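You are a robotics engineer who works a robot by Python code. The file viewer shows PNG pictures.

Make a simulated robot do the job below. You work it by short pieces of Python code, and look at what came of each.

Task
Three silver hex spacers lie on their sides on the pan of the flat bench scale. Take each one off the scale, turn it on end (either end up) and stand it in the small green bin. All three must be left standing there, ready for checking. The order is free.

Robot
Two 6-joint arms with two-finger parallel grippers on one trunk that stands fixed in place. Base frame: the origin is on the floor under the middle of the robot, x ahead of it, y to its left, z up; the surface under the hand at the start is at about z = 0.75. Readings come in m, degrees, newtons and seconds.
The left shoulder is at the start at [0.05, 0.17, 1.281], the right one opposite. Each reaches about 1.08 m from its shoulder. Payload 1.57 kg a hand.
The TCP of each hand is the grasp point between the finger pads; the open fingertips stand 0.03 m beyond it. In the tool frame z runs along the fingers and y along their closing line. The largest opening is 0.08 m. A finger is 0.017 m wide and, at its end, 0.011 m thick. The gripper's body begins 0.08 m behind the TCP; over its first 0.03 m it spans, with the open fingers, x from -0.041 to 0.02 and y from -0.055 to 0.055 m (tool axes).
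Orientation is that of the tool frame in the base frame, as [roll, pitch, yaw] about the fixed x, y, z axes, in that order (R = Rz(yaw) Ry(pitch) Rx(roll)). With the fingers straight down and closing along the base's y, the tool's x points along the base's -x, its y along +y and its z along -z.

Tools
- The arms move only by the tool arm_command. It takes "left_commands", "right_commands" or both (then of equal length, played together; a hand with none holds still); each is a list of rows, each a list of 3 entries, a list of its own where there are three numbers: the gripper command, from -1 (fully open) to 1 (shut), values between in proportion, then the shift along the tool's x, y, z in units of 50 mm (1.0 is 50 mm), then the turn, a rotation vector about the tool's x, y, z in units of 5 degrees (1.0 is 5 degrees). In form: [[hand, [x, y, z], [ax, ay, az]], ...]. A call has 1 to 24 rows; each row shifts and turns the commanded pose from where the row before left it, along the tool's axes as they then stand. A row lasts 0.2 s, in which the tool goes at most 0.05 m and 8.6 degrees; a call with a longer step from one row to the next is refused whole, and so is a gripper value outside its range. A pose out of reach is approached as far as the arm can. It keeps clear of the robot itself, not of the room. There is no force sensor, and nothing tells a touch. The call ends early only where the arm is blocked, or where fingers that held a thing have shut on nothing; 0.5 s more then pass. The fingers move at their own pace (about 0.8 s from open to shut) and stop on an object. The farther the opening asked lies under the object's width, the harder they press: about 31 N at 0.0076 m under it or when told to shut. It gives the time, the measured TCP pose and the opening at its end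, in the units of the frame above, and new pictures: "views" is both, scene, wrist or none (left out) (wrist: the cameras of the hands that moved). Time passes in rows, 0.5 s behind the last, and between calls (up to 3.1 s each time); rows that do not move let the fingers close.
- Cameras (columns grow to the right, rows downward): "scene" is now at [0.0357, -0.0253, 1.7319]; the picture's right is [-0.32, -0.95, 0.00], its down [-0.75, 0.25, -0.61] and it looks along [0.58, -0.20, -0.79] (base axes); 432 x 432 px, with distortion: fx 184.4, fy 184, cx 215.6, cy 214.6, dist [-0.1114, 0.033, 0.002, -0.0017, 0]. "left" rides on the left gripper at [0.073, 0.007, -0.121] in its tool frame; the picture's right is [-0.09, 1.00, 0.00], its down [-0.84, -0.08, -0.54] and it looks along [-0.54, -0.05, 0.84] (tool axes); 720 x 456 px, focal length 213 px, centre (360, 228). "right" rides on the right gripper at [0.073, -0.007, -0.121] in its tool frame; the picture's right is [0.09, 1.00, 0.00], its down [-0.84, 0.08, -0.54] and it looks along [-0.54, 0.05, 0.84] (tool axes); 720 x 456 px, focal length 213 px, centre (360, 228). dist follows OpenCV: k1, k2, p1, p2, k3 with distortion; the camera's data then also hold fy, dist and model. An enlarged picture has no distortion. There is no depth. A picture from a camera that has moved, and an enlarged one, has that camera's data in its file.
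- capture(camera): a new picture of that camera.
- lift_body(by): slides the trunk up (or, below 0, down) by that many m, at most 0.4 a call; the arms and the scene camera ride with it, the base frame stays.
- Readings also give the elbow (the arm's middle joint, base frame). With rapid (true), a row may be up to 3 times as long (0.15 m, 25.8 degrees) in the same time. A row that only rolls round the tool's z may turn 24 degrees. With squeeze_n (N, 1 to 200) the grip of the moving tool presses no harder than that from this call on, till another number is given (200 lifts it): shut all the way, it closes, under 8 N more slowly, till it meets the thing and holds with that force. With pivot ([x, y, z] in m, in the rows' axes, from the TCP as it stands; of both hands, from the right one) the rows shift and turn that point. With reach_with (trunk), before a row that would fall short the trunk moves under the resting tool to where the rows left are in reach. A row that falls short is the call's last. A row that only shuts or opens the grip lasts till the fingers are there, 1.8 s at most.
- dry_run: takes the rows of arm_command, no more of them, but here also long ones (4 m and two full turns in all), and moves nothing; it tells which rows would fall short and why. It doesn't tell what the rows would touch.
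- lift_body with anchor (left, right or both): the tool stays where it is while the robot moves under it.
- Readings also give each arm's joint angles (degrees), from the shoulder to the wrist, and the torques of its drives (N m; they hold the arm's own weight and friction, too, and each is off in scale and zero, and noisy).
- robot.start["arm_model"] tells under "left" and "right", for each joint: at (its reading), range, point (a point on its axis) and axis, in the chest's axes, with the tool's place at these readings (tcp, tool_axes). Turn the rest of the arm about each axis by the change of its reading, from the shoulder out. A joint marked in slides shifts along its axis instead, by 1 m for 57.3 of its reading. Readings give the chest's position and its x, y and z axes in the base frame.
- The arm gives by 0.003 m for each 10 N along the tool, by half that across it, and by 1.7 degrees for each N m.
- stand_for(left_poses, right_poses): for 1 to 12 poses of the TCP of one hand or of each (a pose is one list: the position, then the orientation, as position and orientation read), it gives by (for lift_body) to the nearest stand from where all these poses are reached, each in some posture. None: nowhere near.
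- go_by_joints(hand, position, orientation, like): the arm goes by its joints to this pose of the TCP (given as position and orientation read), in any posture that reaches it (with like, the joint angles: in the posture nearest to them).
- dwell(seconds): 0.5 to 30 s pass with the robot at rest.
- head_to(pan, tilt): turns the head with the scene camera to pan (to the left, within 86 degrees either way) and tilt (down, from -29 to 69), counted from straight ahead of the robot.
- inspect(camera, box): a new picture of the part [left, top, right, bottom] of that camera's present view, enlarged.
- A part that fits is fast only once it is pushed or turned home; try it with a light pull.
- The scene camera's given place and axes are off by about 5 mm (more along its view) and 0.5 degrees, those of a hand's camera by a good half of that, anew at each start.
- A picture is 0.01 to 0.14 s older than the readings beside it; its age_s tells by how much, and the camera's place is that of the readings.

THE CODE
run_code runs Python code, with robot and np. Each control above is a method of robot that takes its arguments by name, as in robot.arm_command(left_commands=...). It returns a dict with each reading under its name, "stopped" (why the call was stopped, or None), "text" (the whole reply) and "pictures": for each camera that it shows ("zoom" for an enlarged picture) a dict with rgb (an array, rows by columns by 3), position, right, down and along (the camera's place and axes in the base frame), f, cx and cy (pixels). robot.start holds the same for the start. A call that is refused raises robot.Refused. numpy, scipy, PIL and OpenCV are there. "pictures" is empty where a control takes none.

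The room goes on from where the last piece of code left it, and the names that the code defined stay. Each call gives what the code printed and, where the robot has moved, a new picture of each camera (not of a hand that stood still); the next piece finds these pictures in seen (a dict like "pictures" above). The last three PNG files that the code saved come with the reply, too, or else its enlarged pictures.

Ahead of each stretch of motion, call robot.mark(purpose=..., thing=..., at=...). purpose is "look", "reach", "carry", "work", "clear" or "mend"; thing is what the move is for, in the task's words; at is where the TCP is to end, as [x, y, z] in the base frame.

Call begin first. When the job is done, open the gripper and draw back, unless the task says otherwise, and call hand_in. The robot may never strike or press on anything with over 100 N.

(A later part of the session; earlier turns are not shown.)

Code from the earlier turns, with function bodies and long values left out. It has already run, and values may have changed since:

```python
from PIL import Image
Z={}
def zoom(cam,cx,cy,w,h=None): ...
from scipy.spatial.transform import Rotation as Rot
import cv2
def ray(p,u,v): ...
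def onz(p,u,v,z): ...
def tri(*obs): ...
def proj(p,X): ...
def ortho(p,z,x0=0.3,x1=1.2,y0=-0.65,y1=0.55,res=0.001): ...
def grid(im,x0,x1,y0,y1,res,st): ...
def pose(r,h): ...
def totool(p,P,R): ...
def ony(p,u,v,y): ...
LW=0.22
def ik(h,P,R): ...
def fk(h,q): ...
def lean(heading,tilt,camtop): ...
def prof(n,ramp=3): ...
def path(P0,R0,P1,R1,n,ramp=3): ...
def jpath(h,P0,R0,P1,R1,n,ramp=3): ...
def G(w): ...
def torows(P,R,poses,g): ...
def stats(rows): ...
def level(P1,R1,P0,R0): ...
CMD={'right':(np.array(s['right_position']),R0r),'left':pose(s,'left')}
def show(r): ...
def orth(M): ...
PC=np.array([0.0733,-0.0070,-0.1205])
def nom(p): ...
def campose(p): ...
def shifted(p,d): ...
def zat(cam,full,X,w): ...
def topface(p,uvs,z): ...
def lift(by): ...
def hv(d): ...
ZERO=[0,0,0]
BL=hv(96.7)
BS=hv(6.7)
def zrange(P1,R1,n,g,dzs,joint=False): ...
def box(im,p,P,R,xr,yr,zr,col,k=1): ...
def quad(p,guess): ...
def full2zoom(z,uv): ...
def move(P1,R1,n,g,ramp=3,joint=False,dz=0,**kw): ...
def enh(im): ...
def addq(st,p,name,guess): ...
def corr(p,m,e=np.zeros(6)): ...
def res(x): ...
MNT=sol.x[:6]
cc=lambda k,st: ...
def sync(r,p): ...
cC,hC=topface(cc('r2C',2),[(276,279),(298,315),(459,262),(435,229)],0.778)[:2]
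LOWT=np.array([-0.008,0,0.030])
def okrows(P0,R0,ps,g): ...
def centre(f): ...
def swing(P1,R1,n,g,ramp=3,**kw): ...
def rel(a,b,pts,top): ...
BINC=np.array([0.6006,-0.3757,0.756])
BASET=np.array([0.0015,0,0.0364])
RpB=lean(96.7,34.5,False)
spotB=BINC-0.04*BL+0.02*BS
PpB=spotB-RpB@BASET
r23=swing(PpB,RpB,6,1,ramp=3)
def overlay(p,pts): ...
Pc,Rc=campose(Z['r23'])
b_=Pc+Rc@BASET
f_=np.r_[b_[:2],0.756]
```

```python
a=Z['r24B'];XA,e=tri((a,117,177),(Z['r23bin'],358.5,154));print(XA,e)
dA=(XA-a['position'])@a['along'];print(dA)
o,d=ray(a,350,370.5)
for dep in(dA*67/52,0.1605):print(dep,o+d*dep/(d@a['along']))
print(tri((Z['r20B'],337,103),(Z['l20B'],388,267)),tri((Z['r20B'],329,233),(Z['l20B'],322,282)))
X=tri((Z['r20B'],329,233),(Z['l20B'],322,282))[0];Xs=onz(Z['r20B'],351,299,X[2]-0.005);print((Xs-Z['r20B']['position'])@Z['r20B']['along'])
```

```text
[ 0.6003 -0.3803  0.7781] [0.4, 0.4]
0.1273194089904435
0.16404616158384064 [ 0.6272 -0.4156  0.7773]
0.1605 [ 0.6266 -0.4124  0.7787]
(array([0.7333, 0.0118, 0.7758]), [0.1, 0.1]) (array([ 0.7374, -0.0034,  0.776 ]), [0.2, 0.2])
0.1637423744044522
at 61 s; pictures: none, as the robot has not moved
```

```python
robot.mark(purpose='clear',thing='second silver hex spacer',at=(CMD['right'][0]+[0,0,0.122]).tolist())
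r=robot.arm_command(right_commands=[[G(w),ZERO,ZERO] for w in(0.008,0.0125,0.017,0.023)]);show(r)
Z['r25B']=zoom('right',360,205,100)
Image.fromarray(Z['r25B']['rgb'][::-1,::-1]).save('a.png')
RCc=lean(hC,55,True);PCc=np.r_[cC[:2],0.7685]+0.003*hv(hC)-RCc@LOWT
P0,R0=CMD['right'];P0=P0+[0,0,0.122]
ps=path(P0,R0,level(PCc,RCc,P0,R0),RCc,15)
for P_,R_ in ps:print(P_+R_@[0,0,.03],P_+R_@PC,ik('right',P_,R_))
for nm,X in {'block':[[-0.041,y,-0.08] for y in(-.02,.02)],'body':[[x,y,-0.08] for x in(-.02,.02) for y in(-.05,.05)],'tips':[[0.0085,y,0.03] for y in(-.024,.024)]+[[0.0085,-0.028,0.005]],'cam':[[0.09,-0.025,-0.115]]}.items():
    print(nm,np.array(X)@RCc.T+PCc)
print('printer back corner',tri((cc('r2',2),215,25),(cc('r6',6),120,207)),onz(cc('r8',8),620,171,0.795),onz(cc('r2',2),262,122,0.795))
```

```text
stopped None; t 62.6; right_position [0.6235, -0.395, 0.7845]; right_orientation [-179.9, 34.6, 97.0]; right_grip_width 0.0234; right_joint angles [10.2, 0.0, 4.2, 5.3, -33.4, -80.4, 75.7]; right_joint torques [0.08, 0.0, 0.21, -0.16, -0.51, 0.14, 0.0]; left_position [0.6499, 0.2301, 0.8731]; left_orientation [179.8, 64.9, 169.7]; chest position [0.0, 0.0003, 0.9671]; 
[ 0.6304 -0.4025  0.8774] [ 0.6069 -0.2621  0.9657] [-10.0578   0.5731 -31.0933 -81.1556  75.7315   1.0889]
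[ 0.6415 -0.3855  0.8674] [ 0.6189 -0.2525  0.9668] [ -9.8531   0.5859 -26.6268 -82.3931  75.3215   1.0889]
[ 0.658  -0.3585  0.8551] [ 0.6369 -0.2383  0.9699] [ -9.5624   0.6053 -19.9561 -84.2663  74.8892   1.0889]
[ 0.6744 -0.3303  0.8462] [ 0.655  -0.2246  0.9748] [ -9.2897   0.6246 -13.3083 -86.1402  74.6712   1.0889]
[ 0.6907 -0.3012  0.8408] [ 0.6731 -0.2116  0.9813] [ -9.0334   0.644   -6.6697 -87.9938  74.6614   1.0889]
[ 0.707  -0.2717  0.8389] [ 0.6914 -0.1995  0.9893] [ -8.792    0.6633  -0.0274 -89.8064  74.8529   1.0889]
[ 0.7233 -0.2422  0.8407] [ 0.7098 -0.1884  0.9988] [ -8.5643   0.6827   6.6304 -91.5582  75.2377   1.0889]
[ 0.7397 -0.2131  0.8461] [ 0.7283 -0.1786  1.0096] [ -8.3493   0.7021  13.3142 -93.2304  75.8071   1.0889]
[ 0.7562 -0.1849  0.8549] [ 0.747  -0.1701  1.0215] [ -8.1457   0.7215  20.0327 -94.8047  76.551    1.0889]
[ 0.7729 -0.1579  0.8671] [ 0.7659 -0.163   1.0344] [ -7.9529   0.7409  26.7925 -96.2642  77.458    1.0889]
[ 0.7898 -0.1326  0.8825] [ 0.785  -0.1576  1.0481] [ -7.7699   0.7603  33.5978 -97.5929  78.515    1.0889]
[ 0.8069 -0.1092  0.9009] [ 0.8042 -0.1538  1.0624] [ -7.596    0.7798  40.4505 -98.7763  79.7072   1.0889]
[ 0.8243 -0.0883  0.922 ] [ 0.8236 -0.1518  1.0771] [ -7.4305   0.7992  47.3499 -99.8014  81.0179   1.0889]
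[ 0.8361 -0.0758  0.9375] [ 0.8367 -0.1514  1.087 ] [  -7.3246    0.8121   51.9739 -100.3915   81.9483    1.0889]
[ 0.842  -0.07    0.9456] [ 0.8432 -0.1515  1.0919] [  -7.2729    0.8186   54.2927 -100.6575   82.4283    1.0889]
block [[ 0.8336 -0.185   0.8046]
 [ 0.8734 -0.181   0.8046]]
body [[ 0.8025 -0.1761  0.8218]
 [ 0.902  -0.166   0.8218]
 [ 0.8002 -0.1533  0.8545]
 [ 0.8997 -0.1432  0.8545]]
tips [[ 0.8177 -0.0676  0.782 ]
 [ 0.8654 -0.0627  0.782 ]
 [ 0.8157 -0.0883  0.7964]]
cam [[ 0.8239 -0.1393  0.9319]]
printer back corner (array([ 0.8478, -0.0356,  0.8532]), [6.6, 6.6]) [ 0.8298 -0.0459  0.795 ] [ 0.8249 -0.0386  0.795 ]
at 63 s; pictures: scene, right, a.png
```

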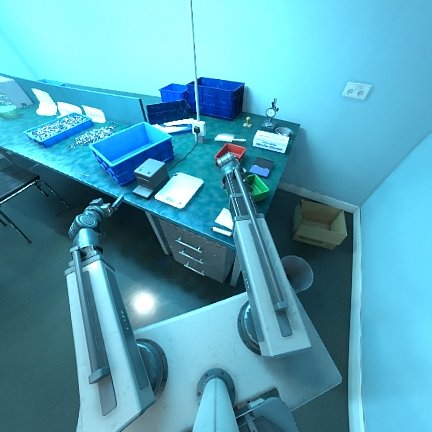

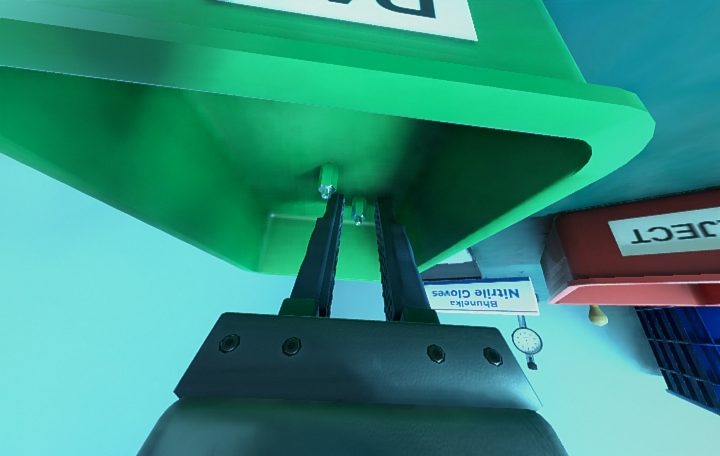

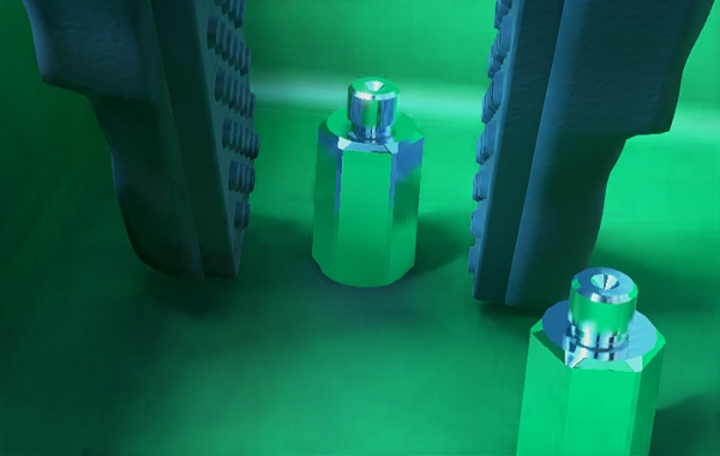

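```python
r=lift(0.122)
Z['r26']=robot.capture(camera='right')['pictures']['right'];sync(r,Z['r26'])
Z['r26bin']=zat('right',Z['r26'],BINC+[0,0,0.03],300)
robot.mark(purpose='reach',thing='third silver hex spacer',at=PCc.tolist())
r27=swing(PCc,RCc,15,G(0.023))
Z['r27']=r27['pictures']['right'];Pc,Rc=campose(Z['r27']);print(PCc,Pc)
Z['r27C']=zoom('right',360,235,160)
Image.fromarray(np.hstack([Z['r26bin']['rgb'],overlay(Z['r27C'],[cC]+[np.r_[(Pc+Rc@[0.0085,y,0.03])[:2],z] for y in(-.024,0,.024) for z in(0.795,0.86)])])).save('a.png')
```

```text
stopped None; t 64.3; right_position [0.6246, -0.395, 0.9078]; right_orientation [-179.9, 34.6, 97.0]; right_grip_width 0.0234; right_joint angles [10.2, 0.0, 4.2, 5.3, -33.3, -80.4, 75.7]; right_joint torques [-0.22, 0.01, 0.14, -0.12, -0.45, 0.07, -0.03]; left_position [0.6503, 0.2306, 0.9955]; left_orientation [179.8, 64.9, 169.7]; chest position [0.0006, -0.0003, 1.0904]; 
bands [-2.25, 2.0625] [-2.8125, 1.125]
stopped None; t 67.7; right_position [0.8418, -0.0939, 0.9619]; right_orientation [179.9, -55.0, 96.1]; right_grip_width 0.0234; right_joint angles [7.2, 0.0, 11.4, 12.4, 54.3, -100.7, 82.2]; right_joint torques [0.48, 0.02, -0.17, -0.14, 0.87, -0.01, -0.04]; left_position [0.6498, 0.2301, 0.996]; left_orientation [179.8, 64.9, 169.7]; chest position [0.0017, -0.0005, 1.0894]; 
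[ 0.8445 -0.0944  0.7923] [ 0.8428 -0.0948  0.9607]
at 68 s; pictures: scene, right, left, a.png
```

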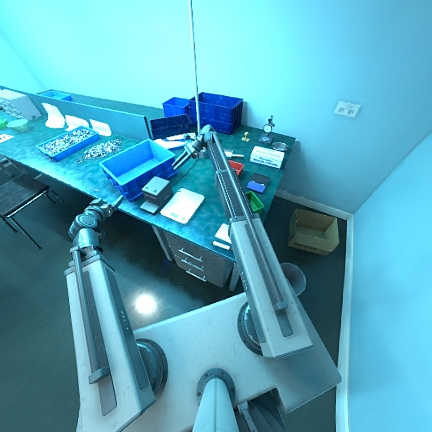

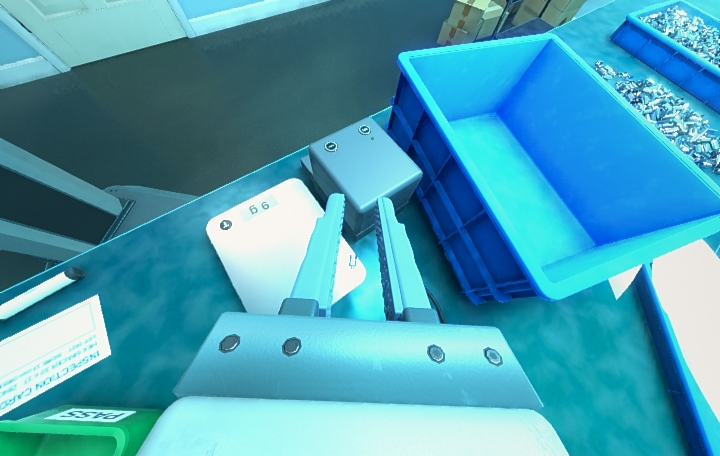

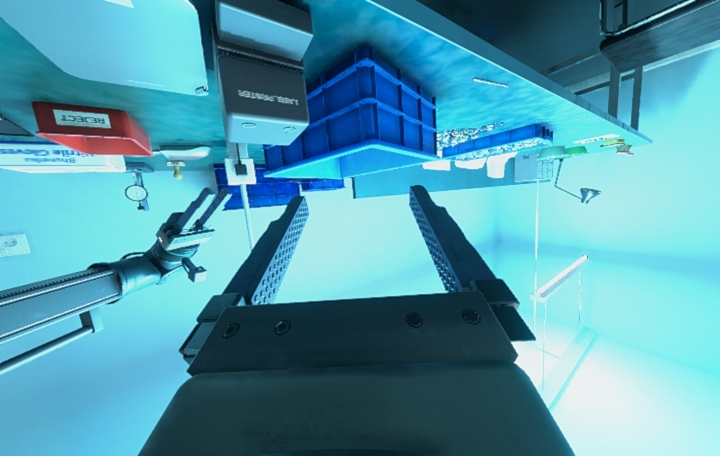

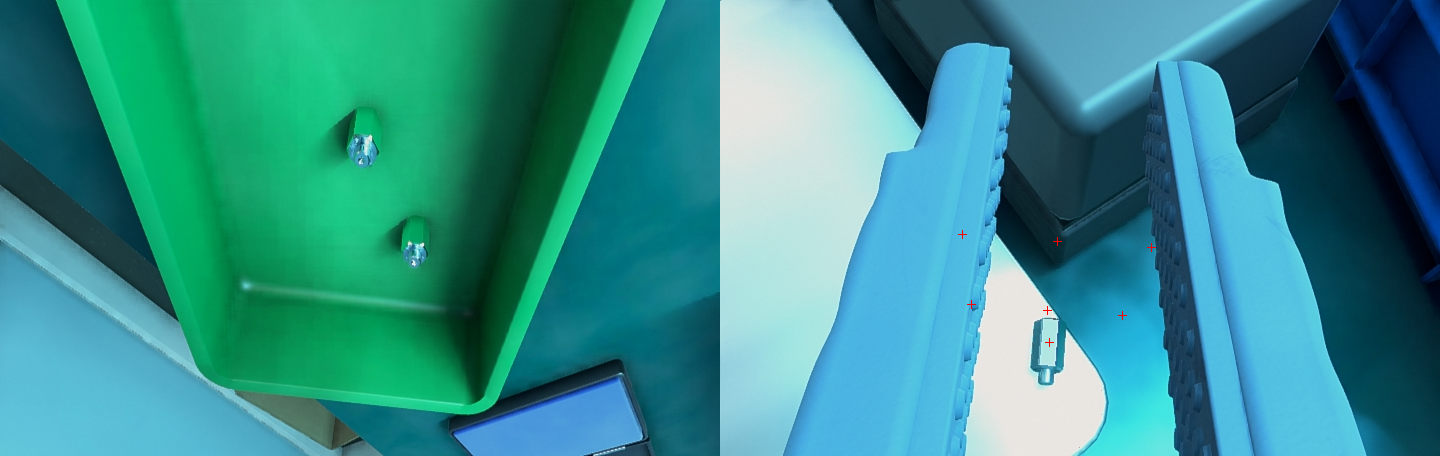

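```python
r28=lift(-0.144)
Z['r28']=robot.capture(camera='right')['pictures']['right'];Z['l28']=robot.capture(camera='left')['pictures']['left']
Z['r28C']=zoom('right',360,215,100);Z['l28C']=zat('left',Z['l28'],[0.842,-0.07,0.79],70)
Image.fromarray(np.hstack([Z['r28C']['rgb'],Z['l28C']['rgb']])).save('a.png')
print(campose(Z['r28'])[0])
```

```text
stopped None; t 69.7; right_position [0.8417, -0.0921, 0.8168]; right_orientation [179.7, -55.0, 96.1]; right_grip_width 0.0234; right_joint angles [7.2, 0.0, 11.4, 12.4, 54.4, -100.6, 82.2]; right_joint torques [0.43, 0.02, -0.41, 0.04, 0.85, -0.19, -0.01]; left_position [0.6504, 0.2305, 0.8504]; left_orientation [179.8, 64.9, 169.7]; chest position [-0.0001, 0.0001, 0.9446]; 
[ 0.8429 -0.0941  0.8174]
at 70 s; pictures: scene, right, left, a.png
```

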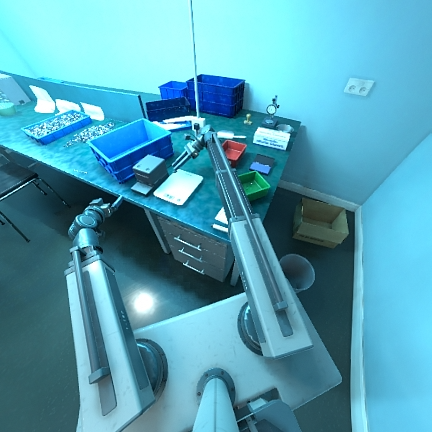

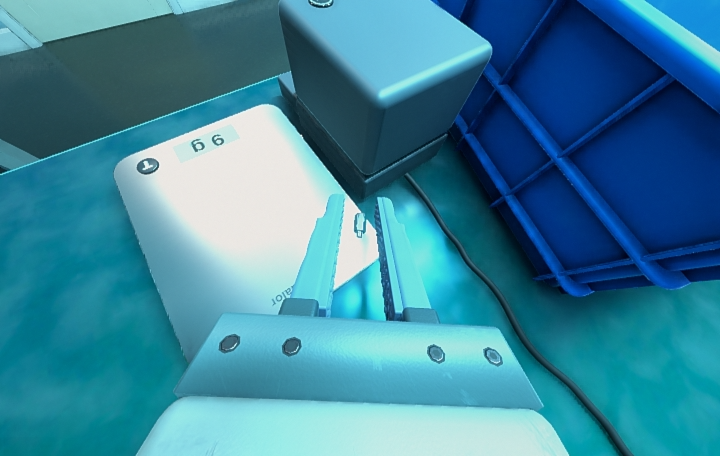

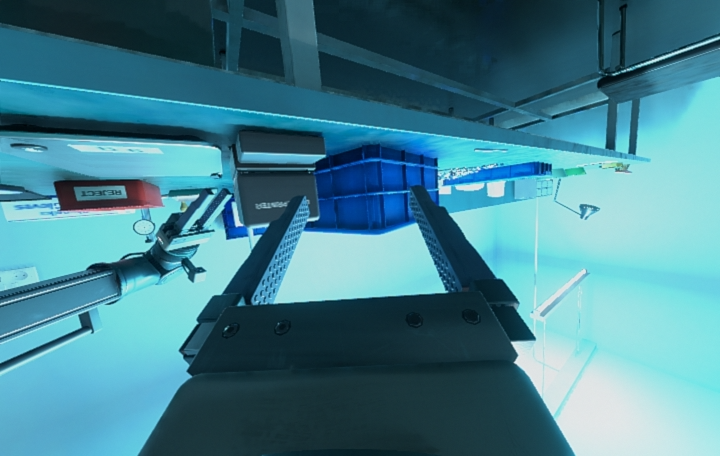

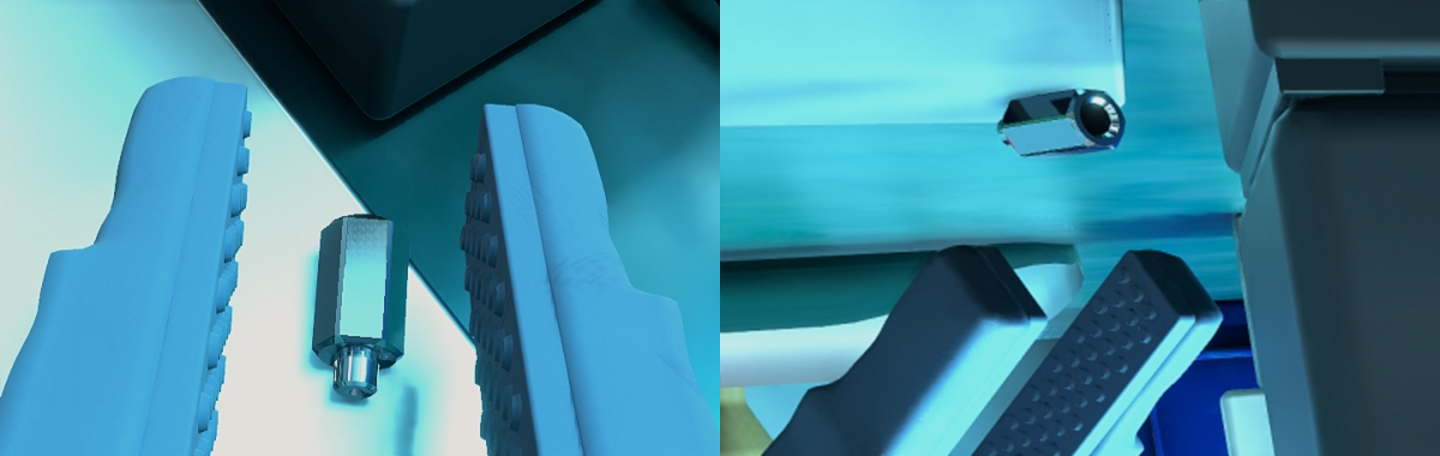

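```python
c_,h_=rel(Z['r28C'],Z['l28C'],{'f+':((485,104),(463,316)),'n+':((246,85),(327,318)),'f-':((464,236),(409,251)),'top1':((343,217),(374,146)),'top2':((391,220),(394,148)),'top3':((335,336),(301,156)),'side':((312,348),(281,127))},[(343,217),(391,220),(384,339),(335,336)])
for uv in[(412,265),(470,338)]:
    X=onz(Z['r28C'],*uv,c_[2]-0.01);print('pan edge s,lat',(X-c_)@hv(h_)+0.0085,(X-c_)@hv(h_+90))
```

```text
f+ [ 0.8527 -0.0644  0.8043] [0.7, 0.7] [0.0056 0.0128 0.0309]
n+ [ 0.8272 -0.0674  0.8046] [0.6, 0.6] [ 0.0057 -0.0129  0.0304]
f- [ 0.8535 -0.0742  0.7918] [0.5, 0.5] [-0.0103  0.0125  0.03  ]
top1 [ 0.8395 -0.0659  0.7746] [1.3, 1.3] [-0.0188 -0.0006  0.0478]
top2 [ 0.8455 -0.0654  0.7751] [0.4, 0.4] [-0.0185  0.0054  0.0474]
top3 [ 0.8411 -0.082   0.7749] [0.8, 0.8] [-0.0278 -0.0007  0.0344]
side [ 0.8385 -0.0822  0.7702] [0.7, 0.7] [-0.0317 -0.0032  0.0371]
centre [ 0.8433 -0.0737  0.7749] -84.4029621701033 [np.float64(0.016031663626570117), np.float64(0.0060103109732471665), np.float64(0.005938975455819522)] tool heading -84.08914478835605
model: upper corner s 0.00226269180253786 lat 0.0028471443826417475 gap 0.029402299214505545
stereo: upper corner s 0.0004711269615321218 lat 0.00242083035758158 gap 0.02694984748602669
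pan edge s,lat 0.0016980998025706287 0.00679480427789192
pan edge s,lat 0.011289017940017415 0.014736852703728414
at 70 s; pictures: none, as the robot has not moved
```

```python
P0,R0=CMD['right']
move(P0+0.0018*hv(hC)+0.0024*R0[:,1],R0,1,G(0.023))
r=lift(-0.0254)
Z['r29C']=zoom('right',360,215,100);Z['l29C']=zoom('left',215,190,60)
Image.fromarray(np.hstack([Z['r29C']['rgb'],Z['l29C']['rgb']])).save('a.png')
```

```text
stopped None; t 70.1; right_position [0.8452, -0.0954, 0.8174]; right_orientation [179.7, -55.0, 96.1]; right_grip_width 0.0234; right_joint angles [7.3, 0.0, 11.5, 12.5, 54.3, -100.7, 82.2]; right_joint torques [0.32, 0.0, -0.48, -0.2, 0.72, -0.18, -0.03]; left_position [0.6491, 0.2308, 0.8509]; left_orientation [179.8, 64.8, 169.7]; chest position [0.0015, -0.0004, 0.9453]; 
stopped None; t 71.1; right_position [0.8455, -0.095, 0.7929]; right_orientation [179.9, -55.0, 96.1]; right_grip_width 0.0234; right_joint angles [7.3, 0.0, 11.5, 12.5, 54.3, -100.7, 82.2]; right_joint torques [-0.44, -0.01, -0.39, -0.23, 0.69, -0.02, -0.02]; left_position [0.6503, 0.2328, 0.8264]; left_orientation [179.7, 64.8, 169.8]; chest position [0.0012, 0.0002, 0.9202];
at 71 s; pictures: scene, right, left, a.png
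```

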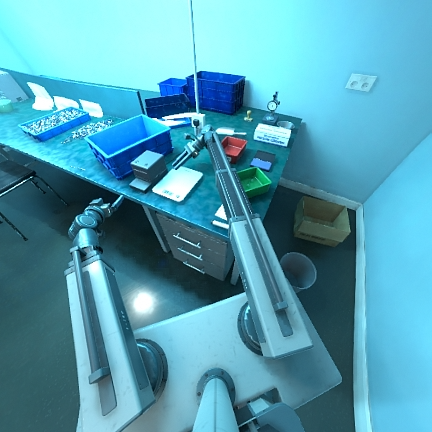

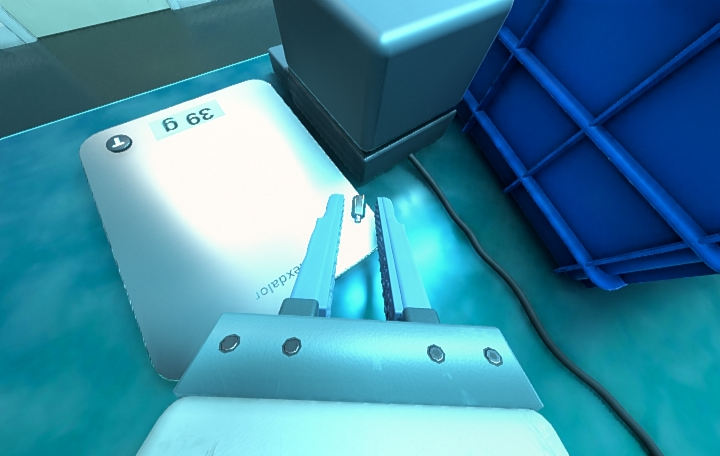

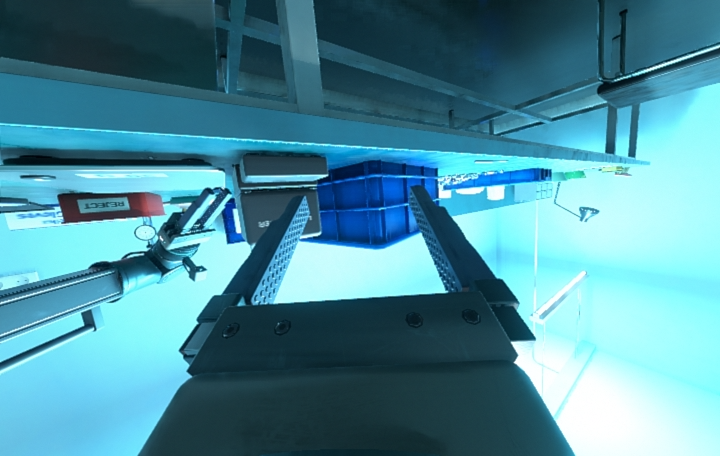

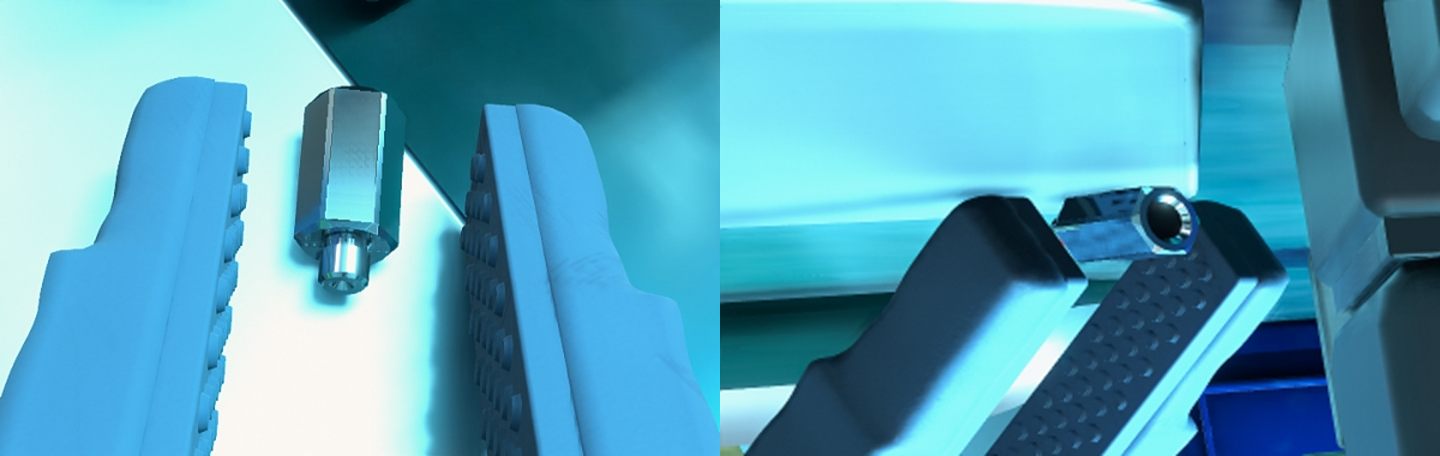

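```python
r=robot.arm_command(right_commands=[[1,ZERO,ZERO]]);show(r)
Z['r30C']=zoom('right',360,215,100);Z['l30C']=zoom('left',215,190,60)
Image.fromarray(np.hstack([Z['r30C']['rgb'],Z['l30C']['rgb']])).save('a.png')
assert 0.0101<r['right_grip_width']<0.0115
BASEC=BASET+0.0013*np.array([0.574,0,0.819])
RpC=lean(96.7,35,False);spotC=BINC-0.041*BL-0.02*BS;PpC=spotC-RpC@BASEC
robot.mark(purpose='carry',thing='third silver hex spacer',at=PpC.tolist())
r31=lift(0.175)
Z['r31C']=zoom('right',360,215,100);Z['l31C']=zoom('left',215,190,60)
sync(r31,Z['r31C'])
Image.fromarray(np.hstack([Z['r31C']['rgb'],Z['l31C']['rgb']])).save('b.png')
ps=path(*CMD['right'],level(PpC,RpC,*CMD['right']),RpC,24,4)
for P_,R_ in ps[::2]:print(P_+R_@BASEC,ik('right',P_,R_))
```

```text
stopped None; t 71.8; right_position [0.845, -0.0948, 0.7929]; right_orientation [180.0, -55.0, 96.0]; right_grip_width 0.0104; right_joint angles [7.3, 0.0, 11.5, 12.5, 54.3, -100.7, 82.2]; right_joint torques [-0.04, 0.0, -0.1, 0.14, 0.8, -0.13, -0.01]; left_position [0.6503, 0.2329, 0.8263]; left_orientation [179.7, 64.8, 169.8]; chest position [0.0012, 0.0002, 0.9203]; 
stopped None; t 74.4; right_position [0.8453, -0.0941, 0.9679]; right_orientation [179.9, -55.0, 96.0]; right_grip_width 0.0104; right_joint angles [7.3, 0.0, 11.5, 12.5, 54.3, -100.7, 82.2]; right_joint torques [-0.18, -0.01, -0.19, -0.01, 0.81, -0.16, 0.01]; left_position [0.6504, 0.2293, 1.0006]; left_orientation [179.7, 64.8, 169.8]; chest position [0.0018, -0.0, 1.0945]; 
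[ 0.8399 -0.066   0.9443] [  -7.3199    0.8173   53.1465 -100.605    82.0629    1.0942]
[ 0.8237 -0.0808  0.9254] [ -7.4795   0.7998  47.7445 -99.9497  80.9462   1.0942]
[ 0.7983 -0.108   0.8983] [ -7.7499   0.7718  39.1568 -98.6831  79.2758   1.0942]
[ 0.7734 -0.1388  0.8756] [ -8.0406   0.7439  30.6435 -97.1636  77.7798   1.0942]
[ 0.7487 -0.1727  0.8578] [ -8.354    0.7159  22.2062 -95.4133  76.4908   1.0942]
[ 0.7244 -0.2088  0.8452] [ -8.6929   0.688   13.841  -93.4576  75.4371   1.0942]
[ 0.7003 -0.2464  0.8383] [ -9.0604   0.6601   5.5377 -91.3248  74.6437   1.0942]
[ 0.6763 -0.2845  0.837 ] [ -9.4603   0.6323  -2.719  -89.0457  74.1327   1.0942]
[ 0.6523 -0.3225  0.8414] [ -9.897    0.6045 -10.9493 -86.6528  73.9243   1.0942]
[ 0.6282 -0.3593  0.8515] [-10.3758   0.5767 -19.1775 -84.1803  74.0376   1.0942]
[ 0.6039 -0.3943  0.867 ] [-10.903    0.549  -27.4311 -81.6643  74.4913   1.0942]
[ 0.5886 -0.4148  0.8793] [-11.2604   0.5317 -32.6157 -80.0865  74.9562   1.0942]
at 74 s; pictures: scene, right, left, a.png, b.png
```

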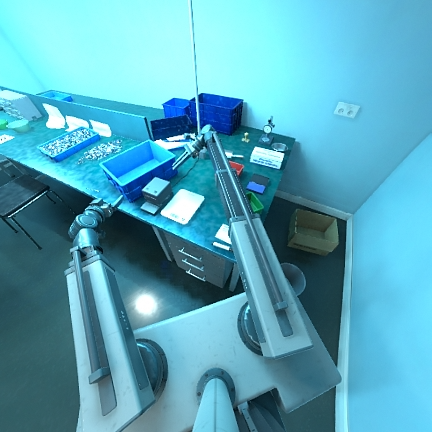

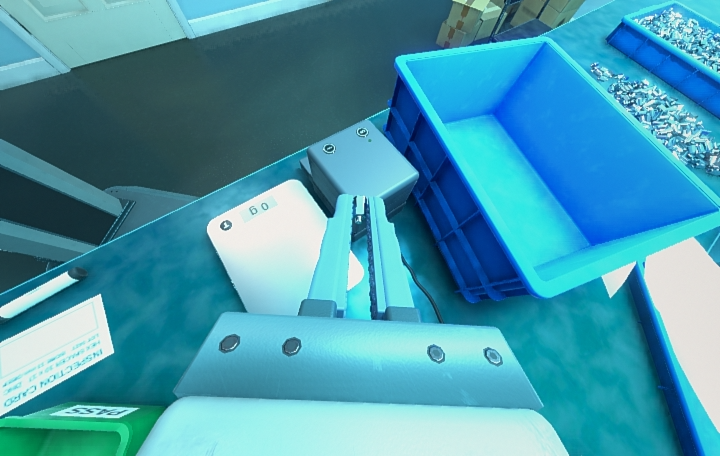

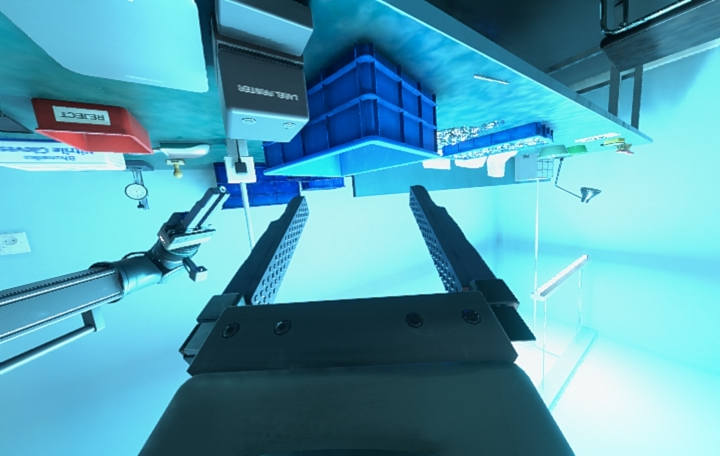

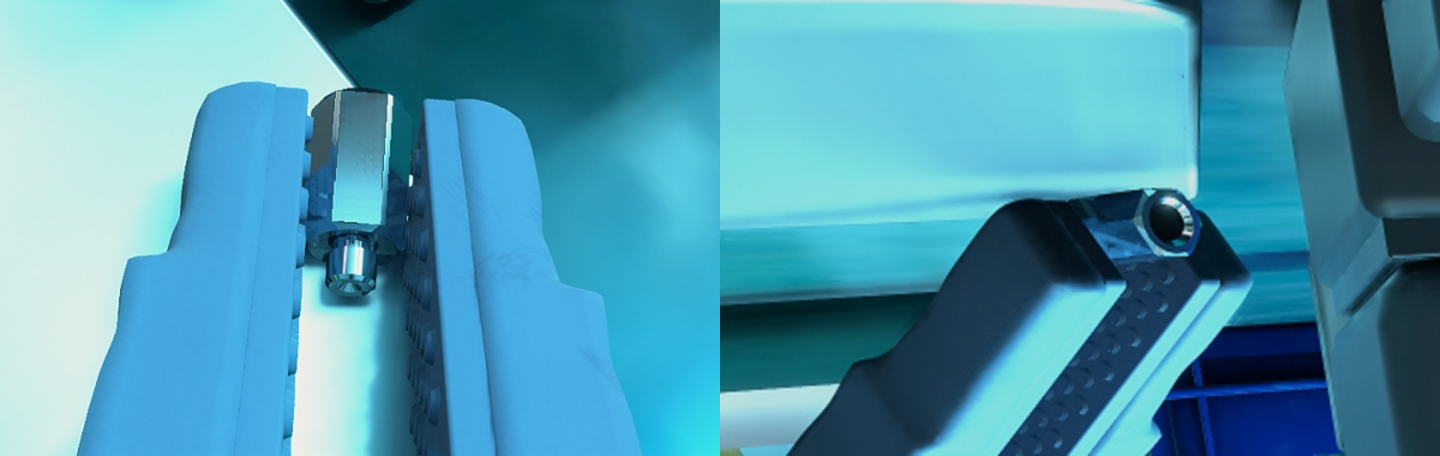

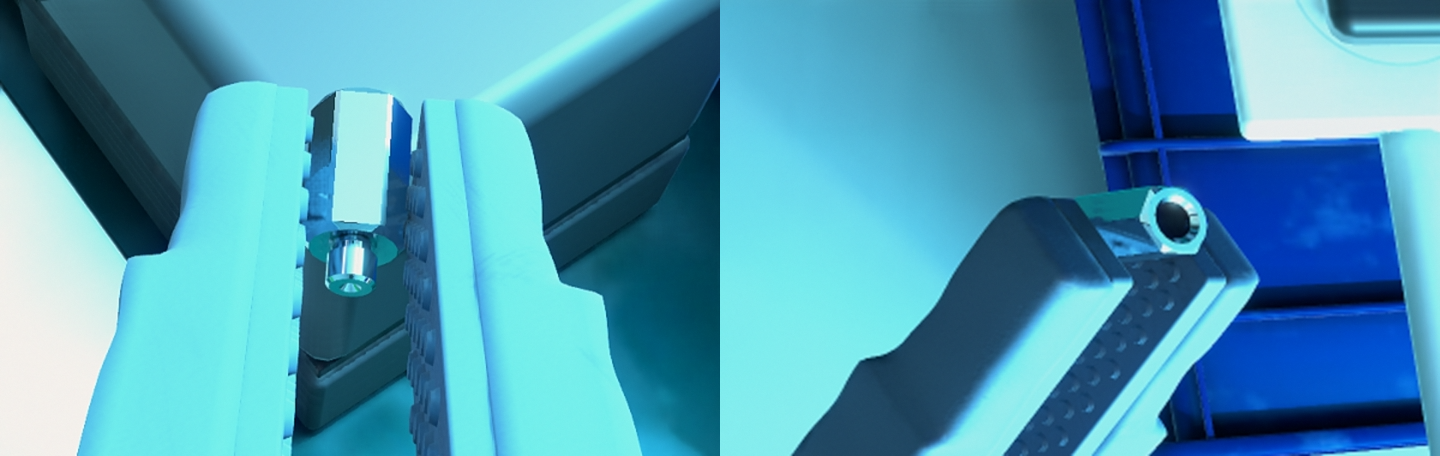

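```python
P0,R0=CMD['right'];P1=level(PpC,RpC,P0,R0);ts=prof(24,4)
def at(t,z1,z0=0):
    W0=P0-LW*R0[:,2];W1=P1-LW*RpC[:,2];R=R0@Rot.from_rotvec(Rot.from_matrix(R0.T@RpC).as_rotvec()*t).as_matrix()
    return (W0+(W1-W0)*t+LW*R[:,2]+[0,0,(z0+(z1-z0)*t)/1000],R)
for t in(0.05,0.3,0.6,0.75,0.85,1.0):
    print(t,centre(lambda z:okrows(P0,R0,[at(t,z,z)],1)))
fine=np.sort(np.r_[ts,(ts[1:]+ts[:-1])/2])
for z1 in(-4,-3,-2,-1,0,1,2):
    print(z1,[robot.dry_run(right_commands=torows(P0,R0,[at(t,z1) for t in tt],1))['text'].split('(')[0][-28:] for tt in(ts,fine[:24],fine[-24:])])
```

```text
0.05 [-3.75, 2.8125]
Traceback (most recent call last):
  File "code53", line 7, in <module>
    print(t,centre(lambda z:okrows(P0,R0,[at(t,z,z)],1)))
            ~~~~~~^^^^^^^^^^^^^^^^^^^^^^^^^^^^^^^^^^^^^^
  File "code38", line 4, in centre
    c=next(c for c in(0,-1,1,-2,2,-3,3) if f(c));e=[]
StopIteration
at 74 s; pictures: scene
```

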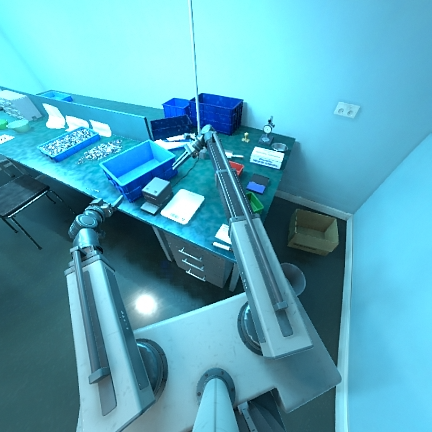

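```python
for T_ in(0.3,0.6,0.75,0.85,1.0):
    n=int(np.ceil(T_*12))
    print(T_,centre(lambda z:okrows(P0,R0,[at(t,-0.5,-0.5) for t in np.linspace(0,T_,n+1)[1:]]+[at(T_,z,z)],1)))
fine=np.sort(np.r_[ts,(ts[1:]+ts[:-1])/2])
for z1 in(-4,-3,-2,-1,0,1,2):
    print(z1,[robot.dry_run(right_commands=torows(P0,R0,[at(t,z1,-0.4) for t in tt],1))['text'].split('(')[0][-28:] for tt in(ts,fine[:24],np.r_[np.linspace(0,fine[-17],9)[1:],fine[-16:]])])
```

```text
0.3 [-2.4375, 3.5625]
0.6 [-2.4375, 3.375]
0.75 [-2.0625, 3.75]
0.85 [-2.4375, 3.375]
1.0 [-3.1875, 3.0]
-4 ['nd would fall short: row 11 ', 'every row is in reach', 'and would fall short: row 5 ']
-3 ['every row is in reach', 'every row is in reach', 'and would fall short: row 5 ']
-2 ['every row is in reach', 'every row is in reach', 'would fall short: row 5, 16 ']
-1 ['every row is in reach', 'every row is in reach', 'every row is in reach']
0 ['every row is in reach', 'every row is in reach', 'every row is in reach']
1 ['nd would fall short: row 16 ', 'every row is in reach', 'every row is in reach']
2 ['nd would fall short: row 14 ', 'every row is in reach', 'nd would fall short: row 16 ']
at 74 s; pictures: scene
```

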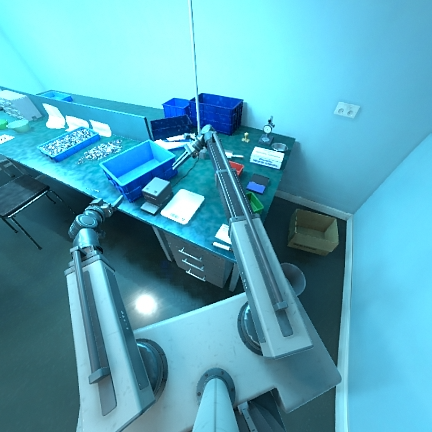

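```python
rows=torows(P0,R0,[at(t,-0.3,-0.3) for t in ts],1)
t_=robot.dry_run(right_commands=rows)['text'];print(t_);assert 'every' in t_
r32=robot.arm_command(right_commands=rows,views='wrist');show(r32)
bad=[l for l in r32['text'].split('\n') if 'reach' in l];print(bad)
assert r32['stopped'] is None
if bad:
    sync(r32,r32['pictures']['right'])
    n=int(np.degrees(Rot.from_matrix(CMD['right'][1].T@RpC).magnitude())/4)+3
    r32=swing(PpC,RpC,max(n,5),1)
else:CMD['right']=(P1,RpC)
Z['r32']=r32['pictures']['right'];Z['r32C']=zoom('right',360,215,100)
Z['r32bin']=zat('right',Z['r32'],BINC+[0,0,0.03],300)
Pc,Rc=campose(Z['r32']);b_=Pc+Rc@BASEC;print(spotC,b_,Pc,ik('right',Pc,Rc))
f_=np.r_[b_[:2],0.755]
Image.fromarray(np.hstack([Z['r32C']['rgb'],overlay(Z['r32bin'],[f_,f_+0.028*BS,f_-0.028*BS]+[BINC+i*0.058*BS+j*0.081*BL+[0,0,k] for i in(1,-1) for j in(1,-1) for k in(0,0.054)])])).save('a.png')
```

```text
every row is in reach
stopped None; t 79.6; right_position [0.5806, -0.398, 0.9136]; right_orientation [-179.9, 34.6, 96.7]; right_grip_width 0.0104; right_joint angles [11.4, 0.0, 3.2, 4.0, -33.4, -79.9, 75.1]; right_joint torques [-0.4, 0.0, -0.3, -0.24, -0.6, 0.12, 0.03]; left_position [0.6504, 0.2295, 1.0007]; left_orientation [179.8, 64.8, 169.7]; chest position [0.0013, -0.0001, 1.0946]; 
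[]
[ 0.5855 -0.4188  0.756 ] [ 0.5842 -0.418   0.8818] [ 0.582  -0.3987  0.9138] [-11.372    0.5275 -33.4216 -79.9194  75.1366   1.0946]
at 80 s; pictures: scene, right, a.png
```

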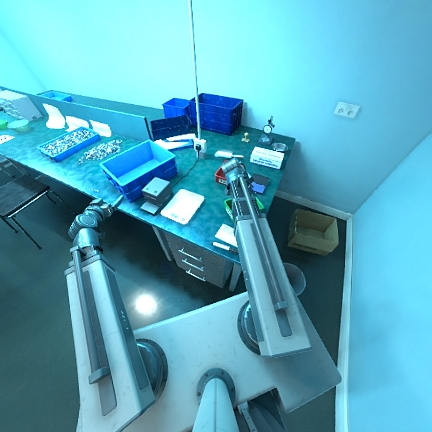

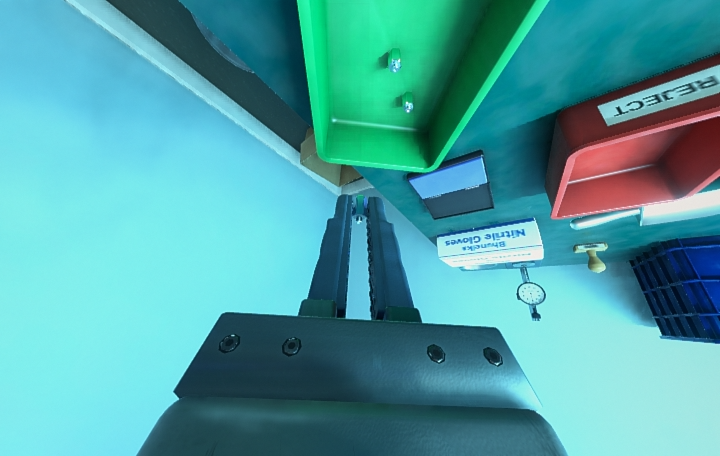

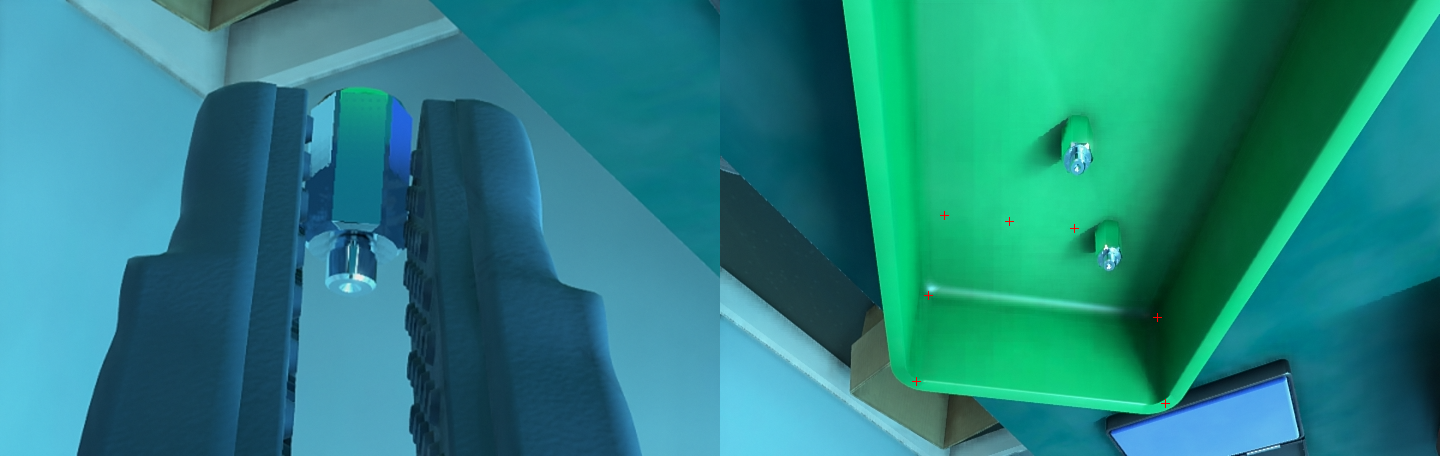

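```python
r33=lift(-0.1265)
Z['r33C']=zoom('right',380,205,140)
Image.fromarray(Z['r33C']['rgb'][::-1,::-1]).resize((1440,912),Image.BICUBIC).save('a.png')
print(campose(Z['r33C'])[0])
```

```text
stopped None; t 81.6; right_position [0.5791, -0.3989, 0.7867]; right_orientation [-179.9, 34.6, 96.7]; right_grip_width 0.0104; right_joint angles [11.4, 0.0, 3.2, 4.0, -33.4, -79.9, 75.0]; right_joint torques [0.5, -0.01, 0.13, 0.2, -0.44, 0.13, -0.05]; left_position [0.6494, 0.231, 0.8754]; left_orientation [179.8, 64.9, 169.7]; chest position [0.0013, -0.0001, 0.9683]; 
[ 0.5809 -0.3979  0.7875]
at 82 s; pictures: scene, right, left, a.png
```

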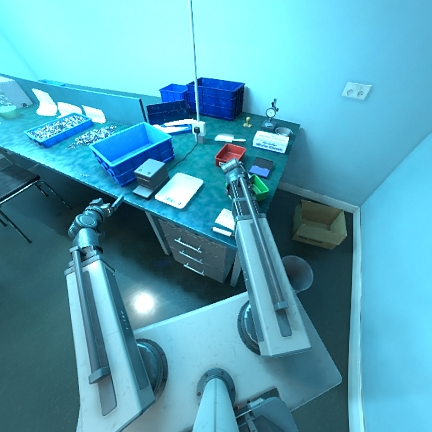

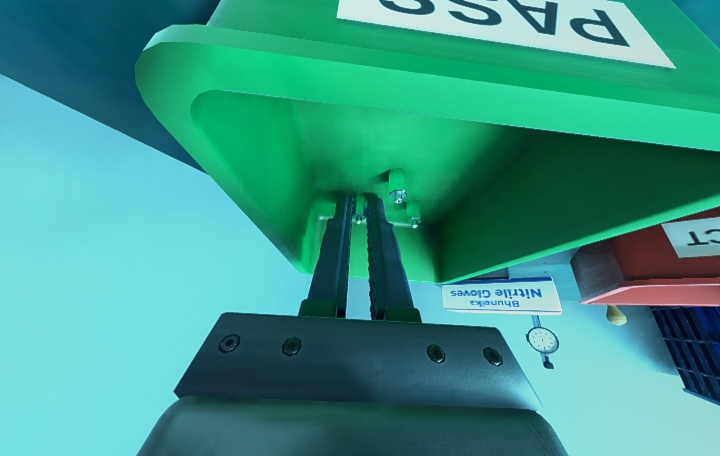

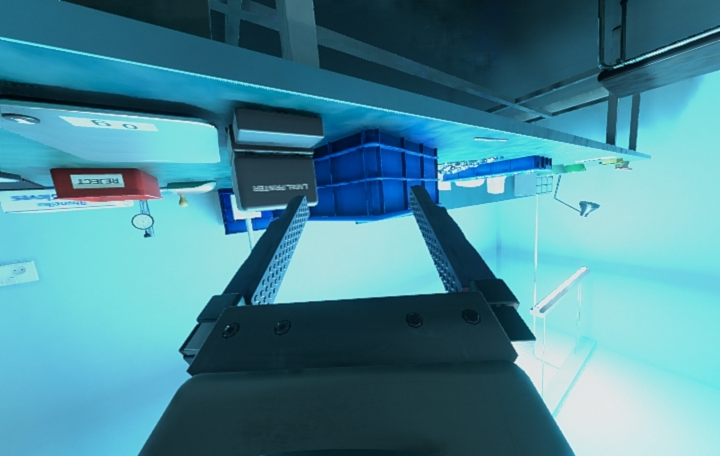

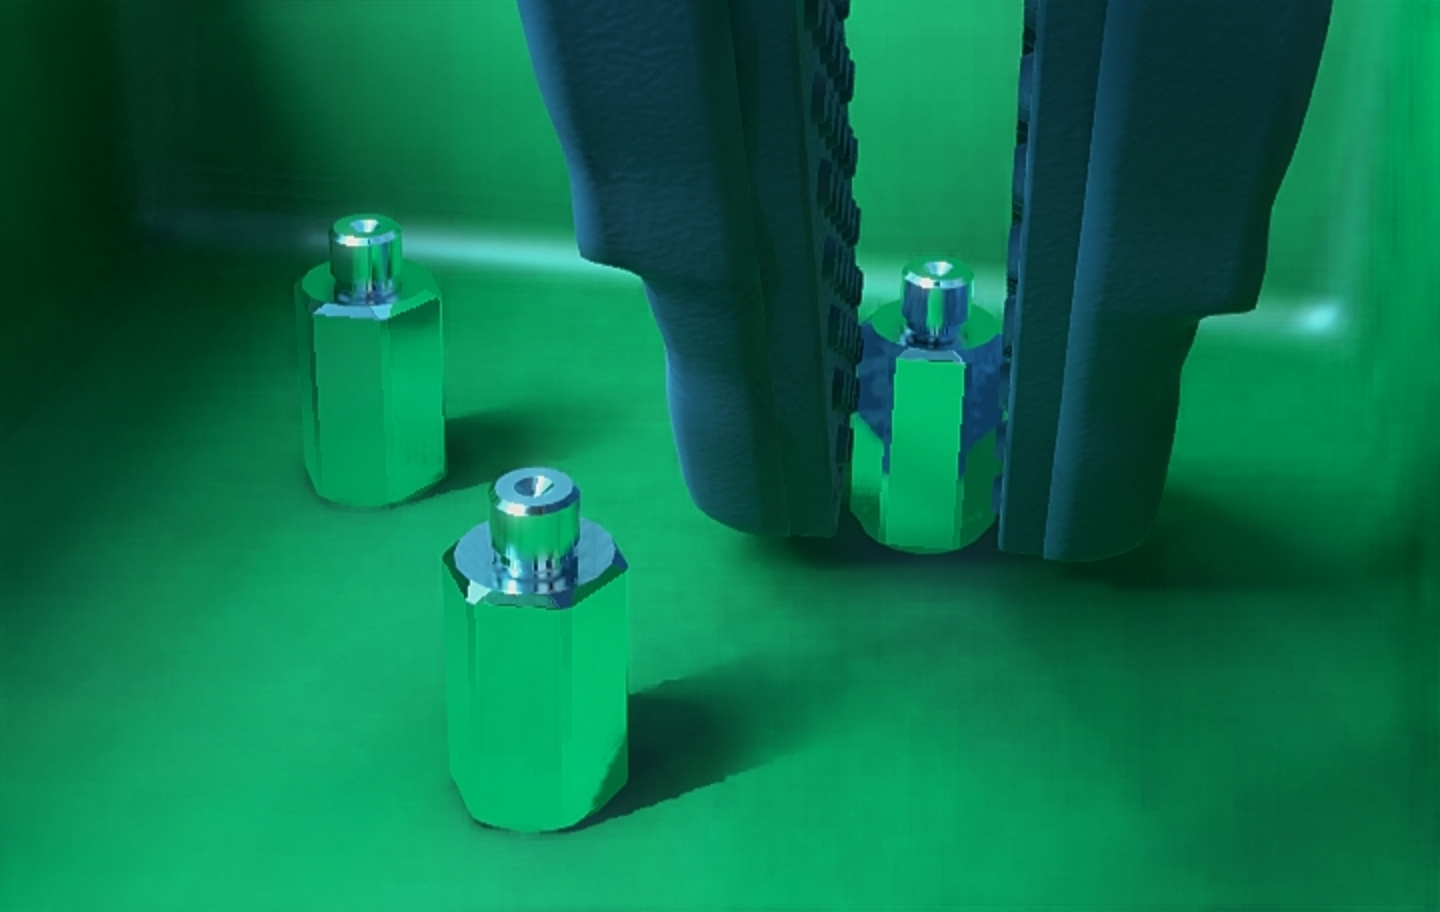

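```python
a=Z['r33C']
XB,e=tri((a,720-366/2,456-225/2),(Z['r32bin'],389,265));XA,e2=tri((a,720-535/2,456-486/2),(Z['r32bin'],357,169))
o,d=ray(a,720-938/2,456-268/2);XC=o+d*0.1648/(d@a['along']);print(XA,XB,XC,e,e2)
gap=XC[2]-(XA[2]+XB[2])/2;print(gap)
assert gap<0.0007
robot.mark(purpose='clear',thing='third silver hex spacer',at=(CMD['right'][0]+[0,0,0.17]).tolist())
r=robot.arm_command(right_commands=[[G(w),ZERO,ZERO] for w in(0.008,0.0125,0.017,0.0225)]);show(r)
Z['r34C']=zoom('right',380,205,140)
Image.fromarray(Z['r34C']['rgb'][::-1,::-1]).save('a.png')
```

```text
[ 0.601  -0.3809  0.7775] [ 0.6263 -0.4131  0.7784] [ 0.5834 -0.4194  0.778 ] [0.0, 0.0] [0.0, 0.0]
1.6514382709775788e-05
stopped None; t 83.2; right_position [0.5792, -0.3987, 0.7864]; right_orientation [-179.9, 34.6, 96.6]; right_grip_width 0.0222; right_joint angles [11.4, 0.0, 3.2, 4.0, -33.3, -79.9, 75.0]; right_joint torques [0.03, 0.0, -0.04, 0.02, -0.51, 0.14, -0.01]; left_position [0.6495, 0.231, 0.8752]; left_orientation [179.7, 64.7, 169.7]; chest position [0.0013, -0.0001, 0.9683];
at 83 s; pictures: scene, right, a.png
```

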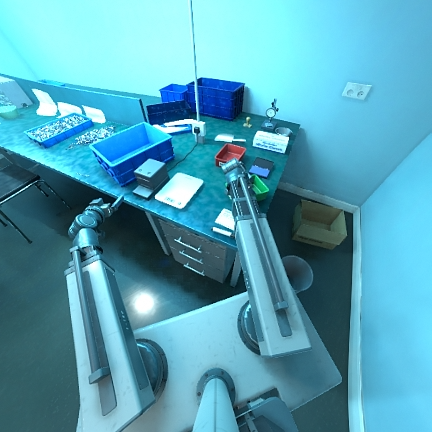

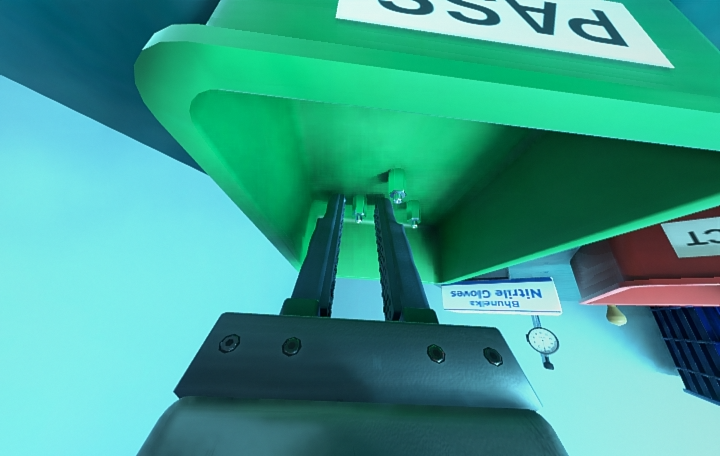

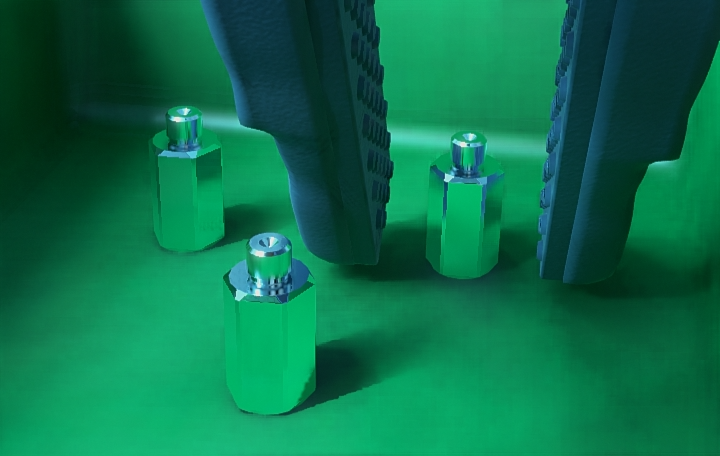

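```python
r=lift(0.17)
r=robot.arm_command(right_commands=[[-1,ZERO,ZERO]],views='both');show(r)
Z['fin']=zat('right',r['pictures']['right'],BINC+[0,0,0.03],260)
Z['sfin']=robot.inspect(camera='scene',box=[130,150,270,290])['pictures']['zoom']
Image.fromarray(np.hstack([Z['fin']['rgb'][::-1,::-1][24:],Z['sfin']['rgb']])).save('a.png')
```

```text
stopped None; t 85.6; right_position [0.5794, -0.3985, 0.9586]; right_orientation [-179.9, 34.7, 96.6]; right_grip_width 0.0222; right_joint angles [11.4, 0.0, 3.1, 4.0, -33.4, -79.8, 75.0]; right_joint torques [0.08, 0.01, -0.22, -0.13, -0.6, 0.14, 0.04]; left_position [0.6509, 0.2296, 1.0445]; left_orientation [179.7, 64.7, 169.7]; chest position [0.0019, 0.0006, 1.1386]; 
stopped None; t 86.7; right_position [0.5796, -0.3988, 0.9587]; right_orientation [-179.7, 34.7, 96.7]; right_grip_width 0.0796; right_joint angles [11.4, 0.0, 3.2, 4.0, -33.4, -79.9, 75.0]; right_joint torques [0.37, 0.0, -0.29, -0.19, -0.49, 0.17, -0.02]; left_position [0.6508, 0.2295, 1.0447]; left_orientation [179.7, 64.9, 169.7]; chest position [0.0018, 0.0006, 1.1386];
at 87 s; pictures: scene, right, left, a.png
```

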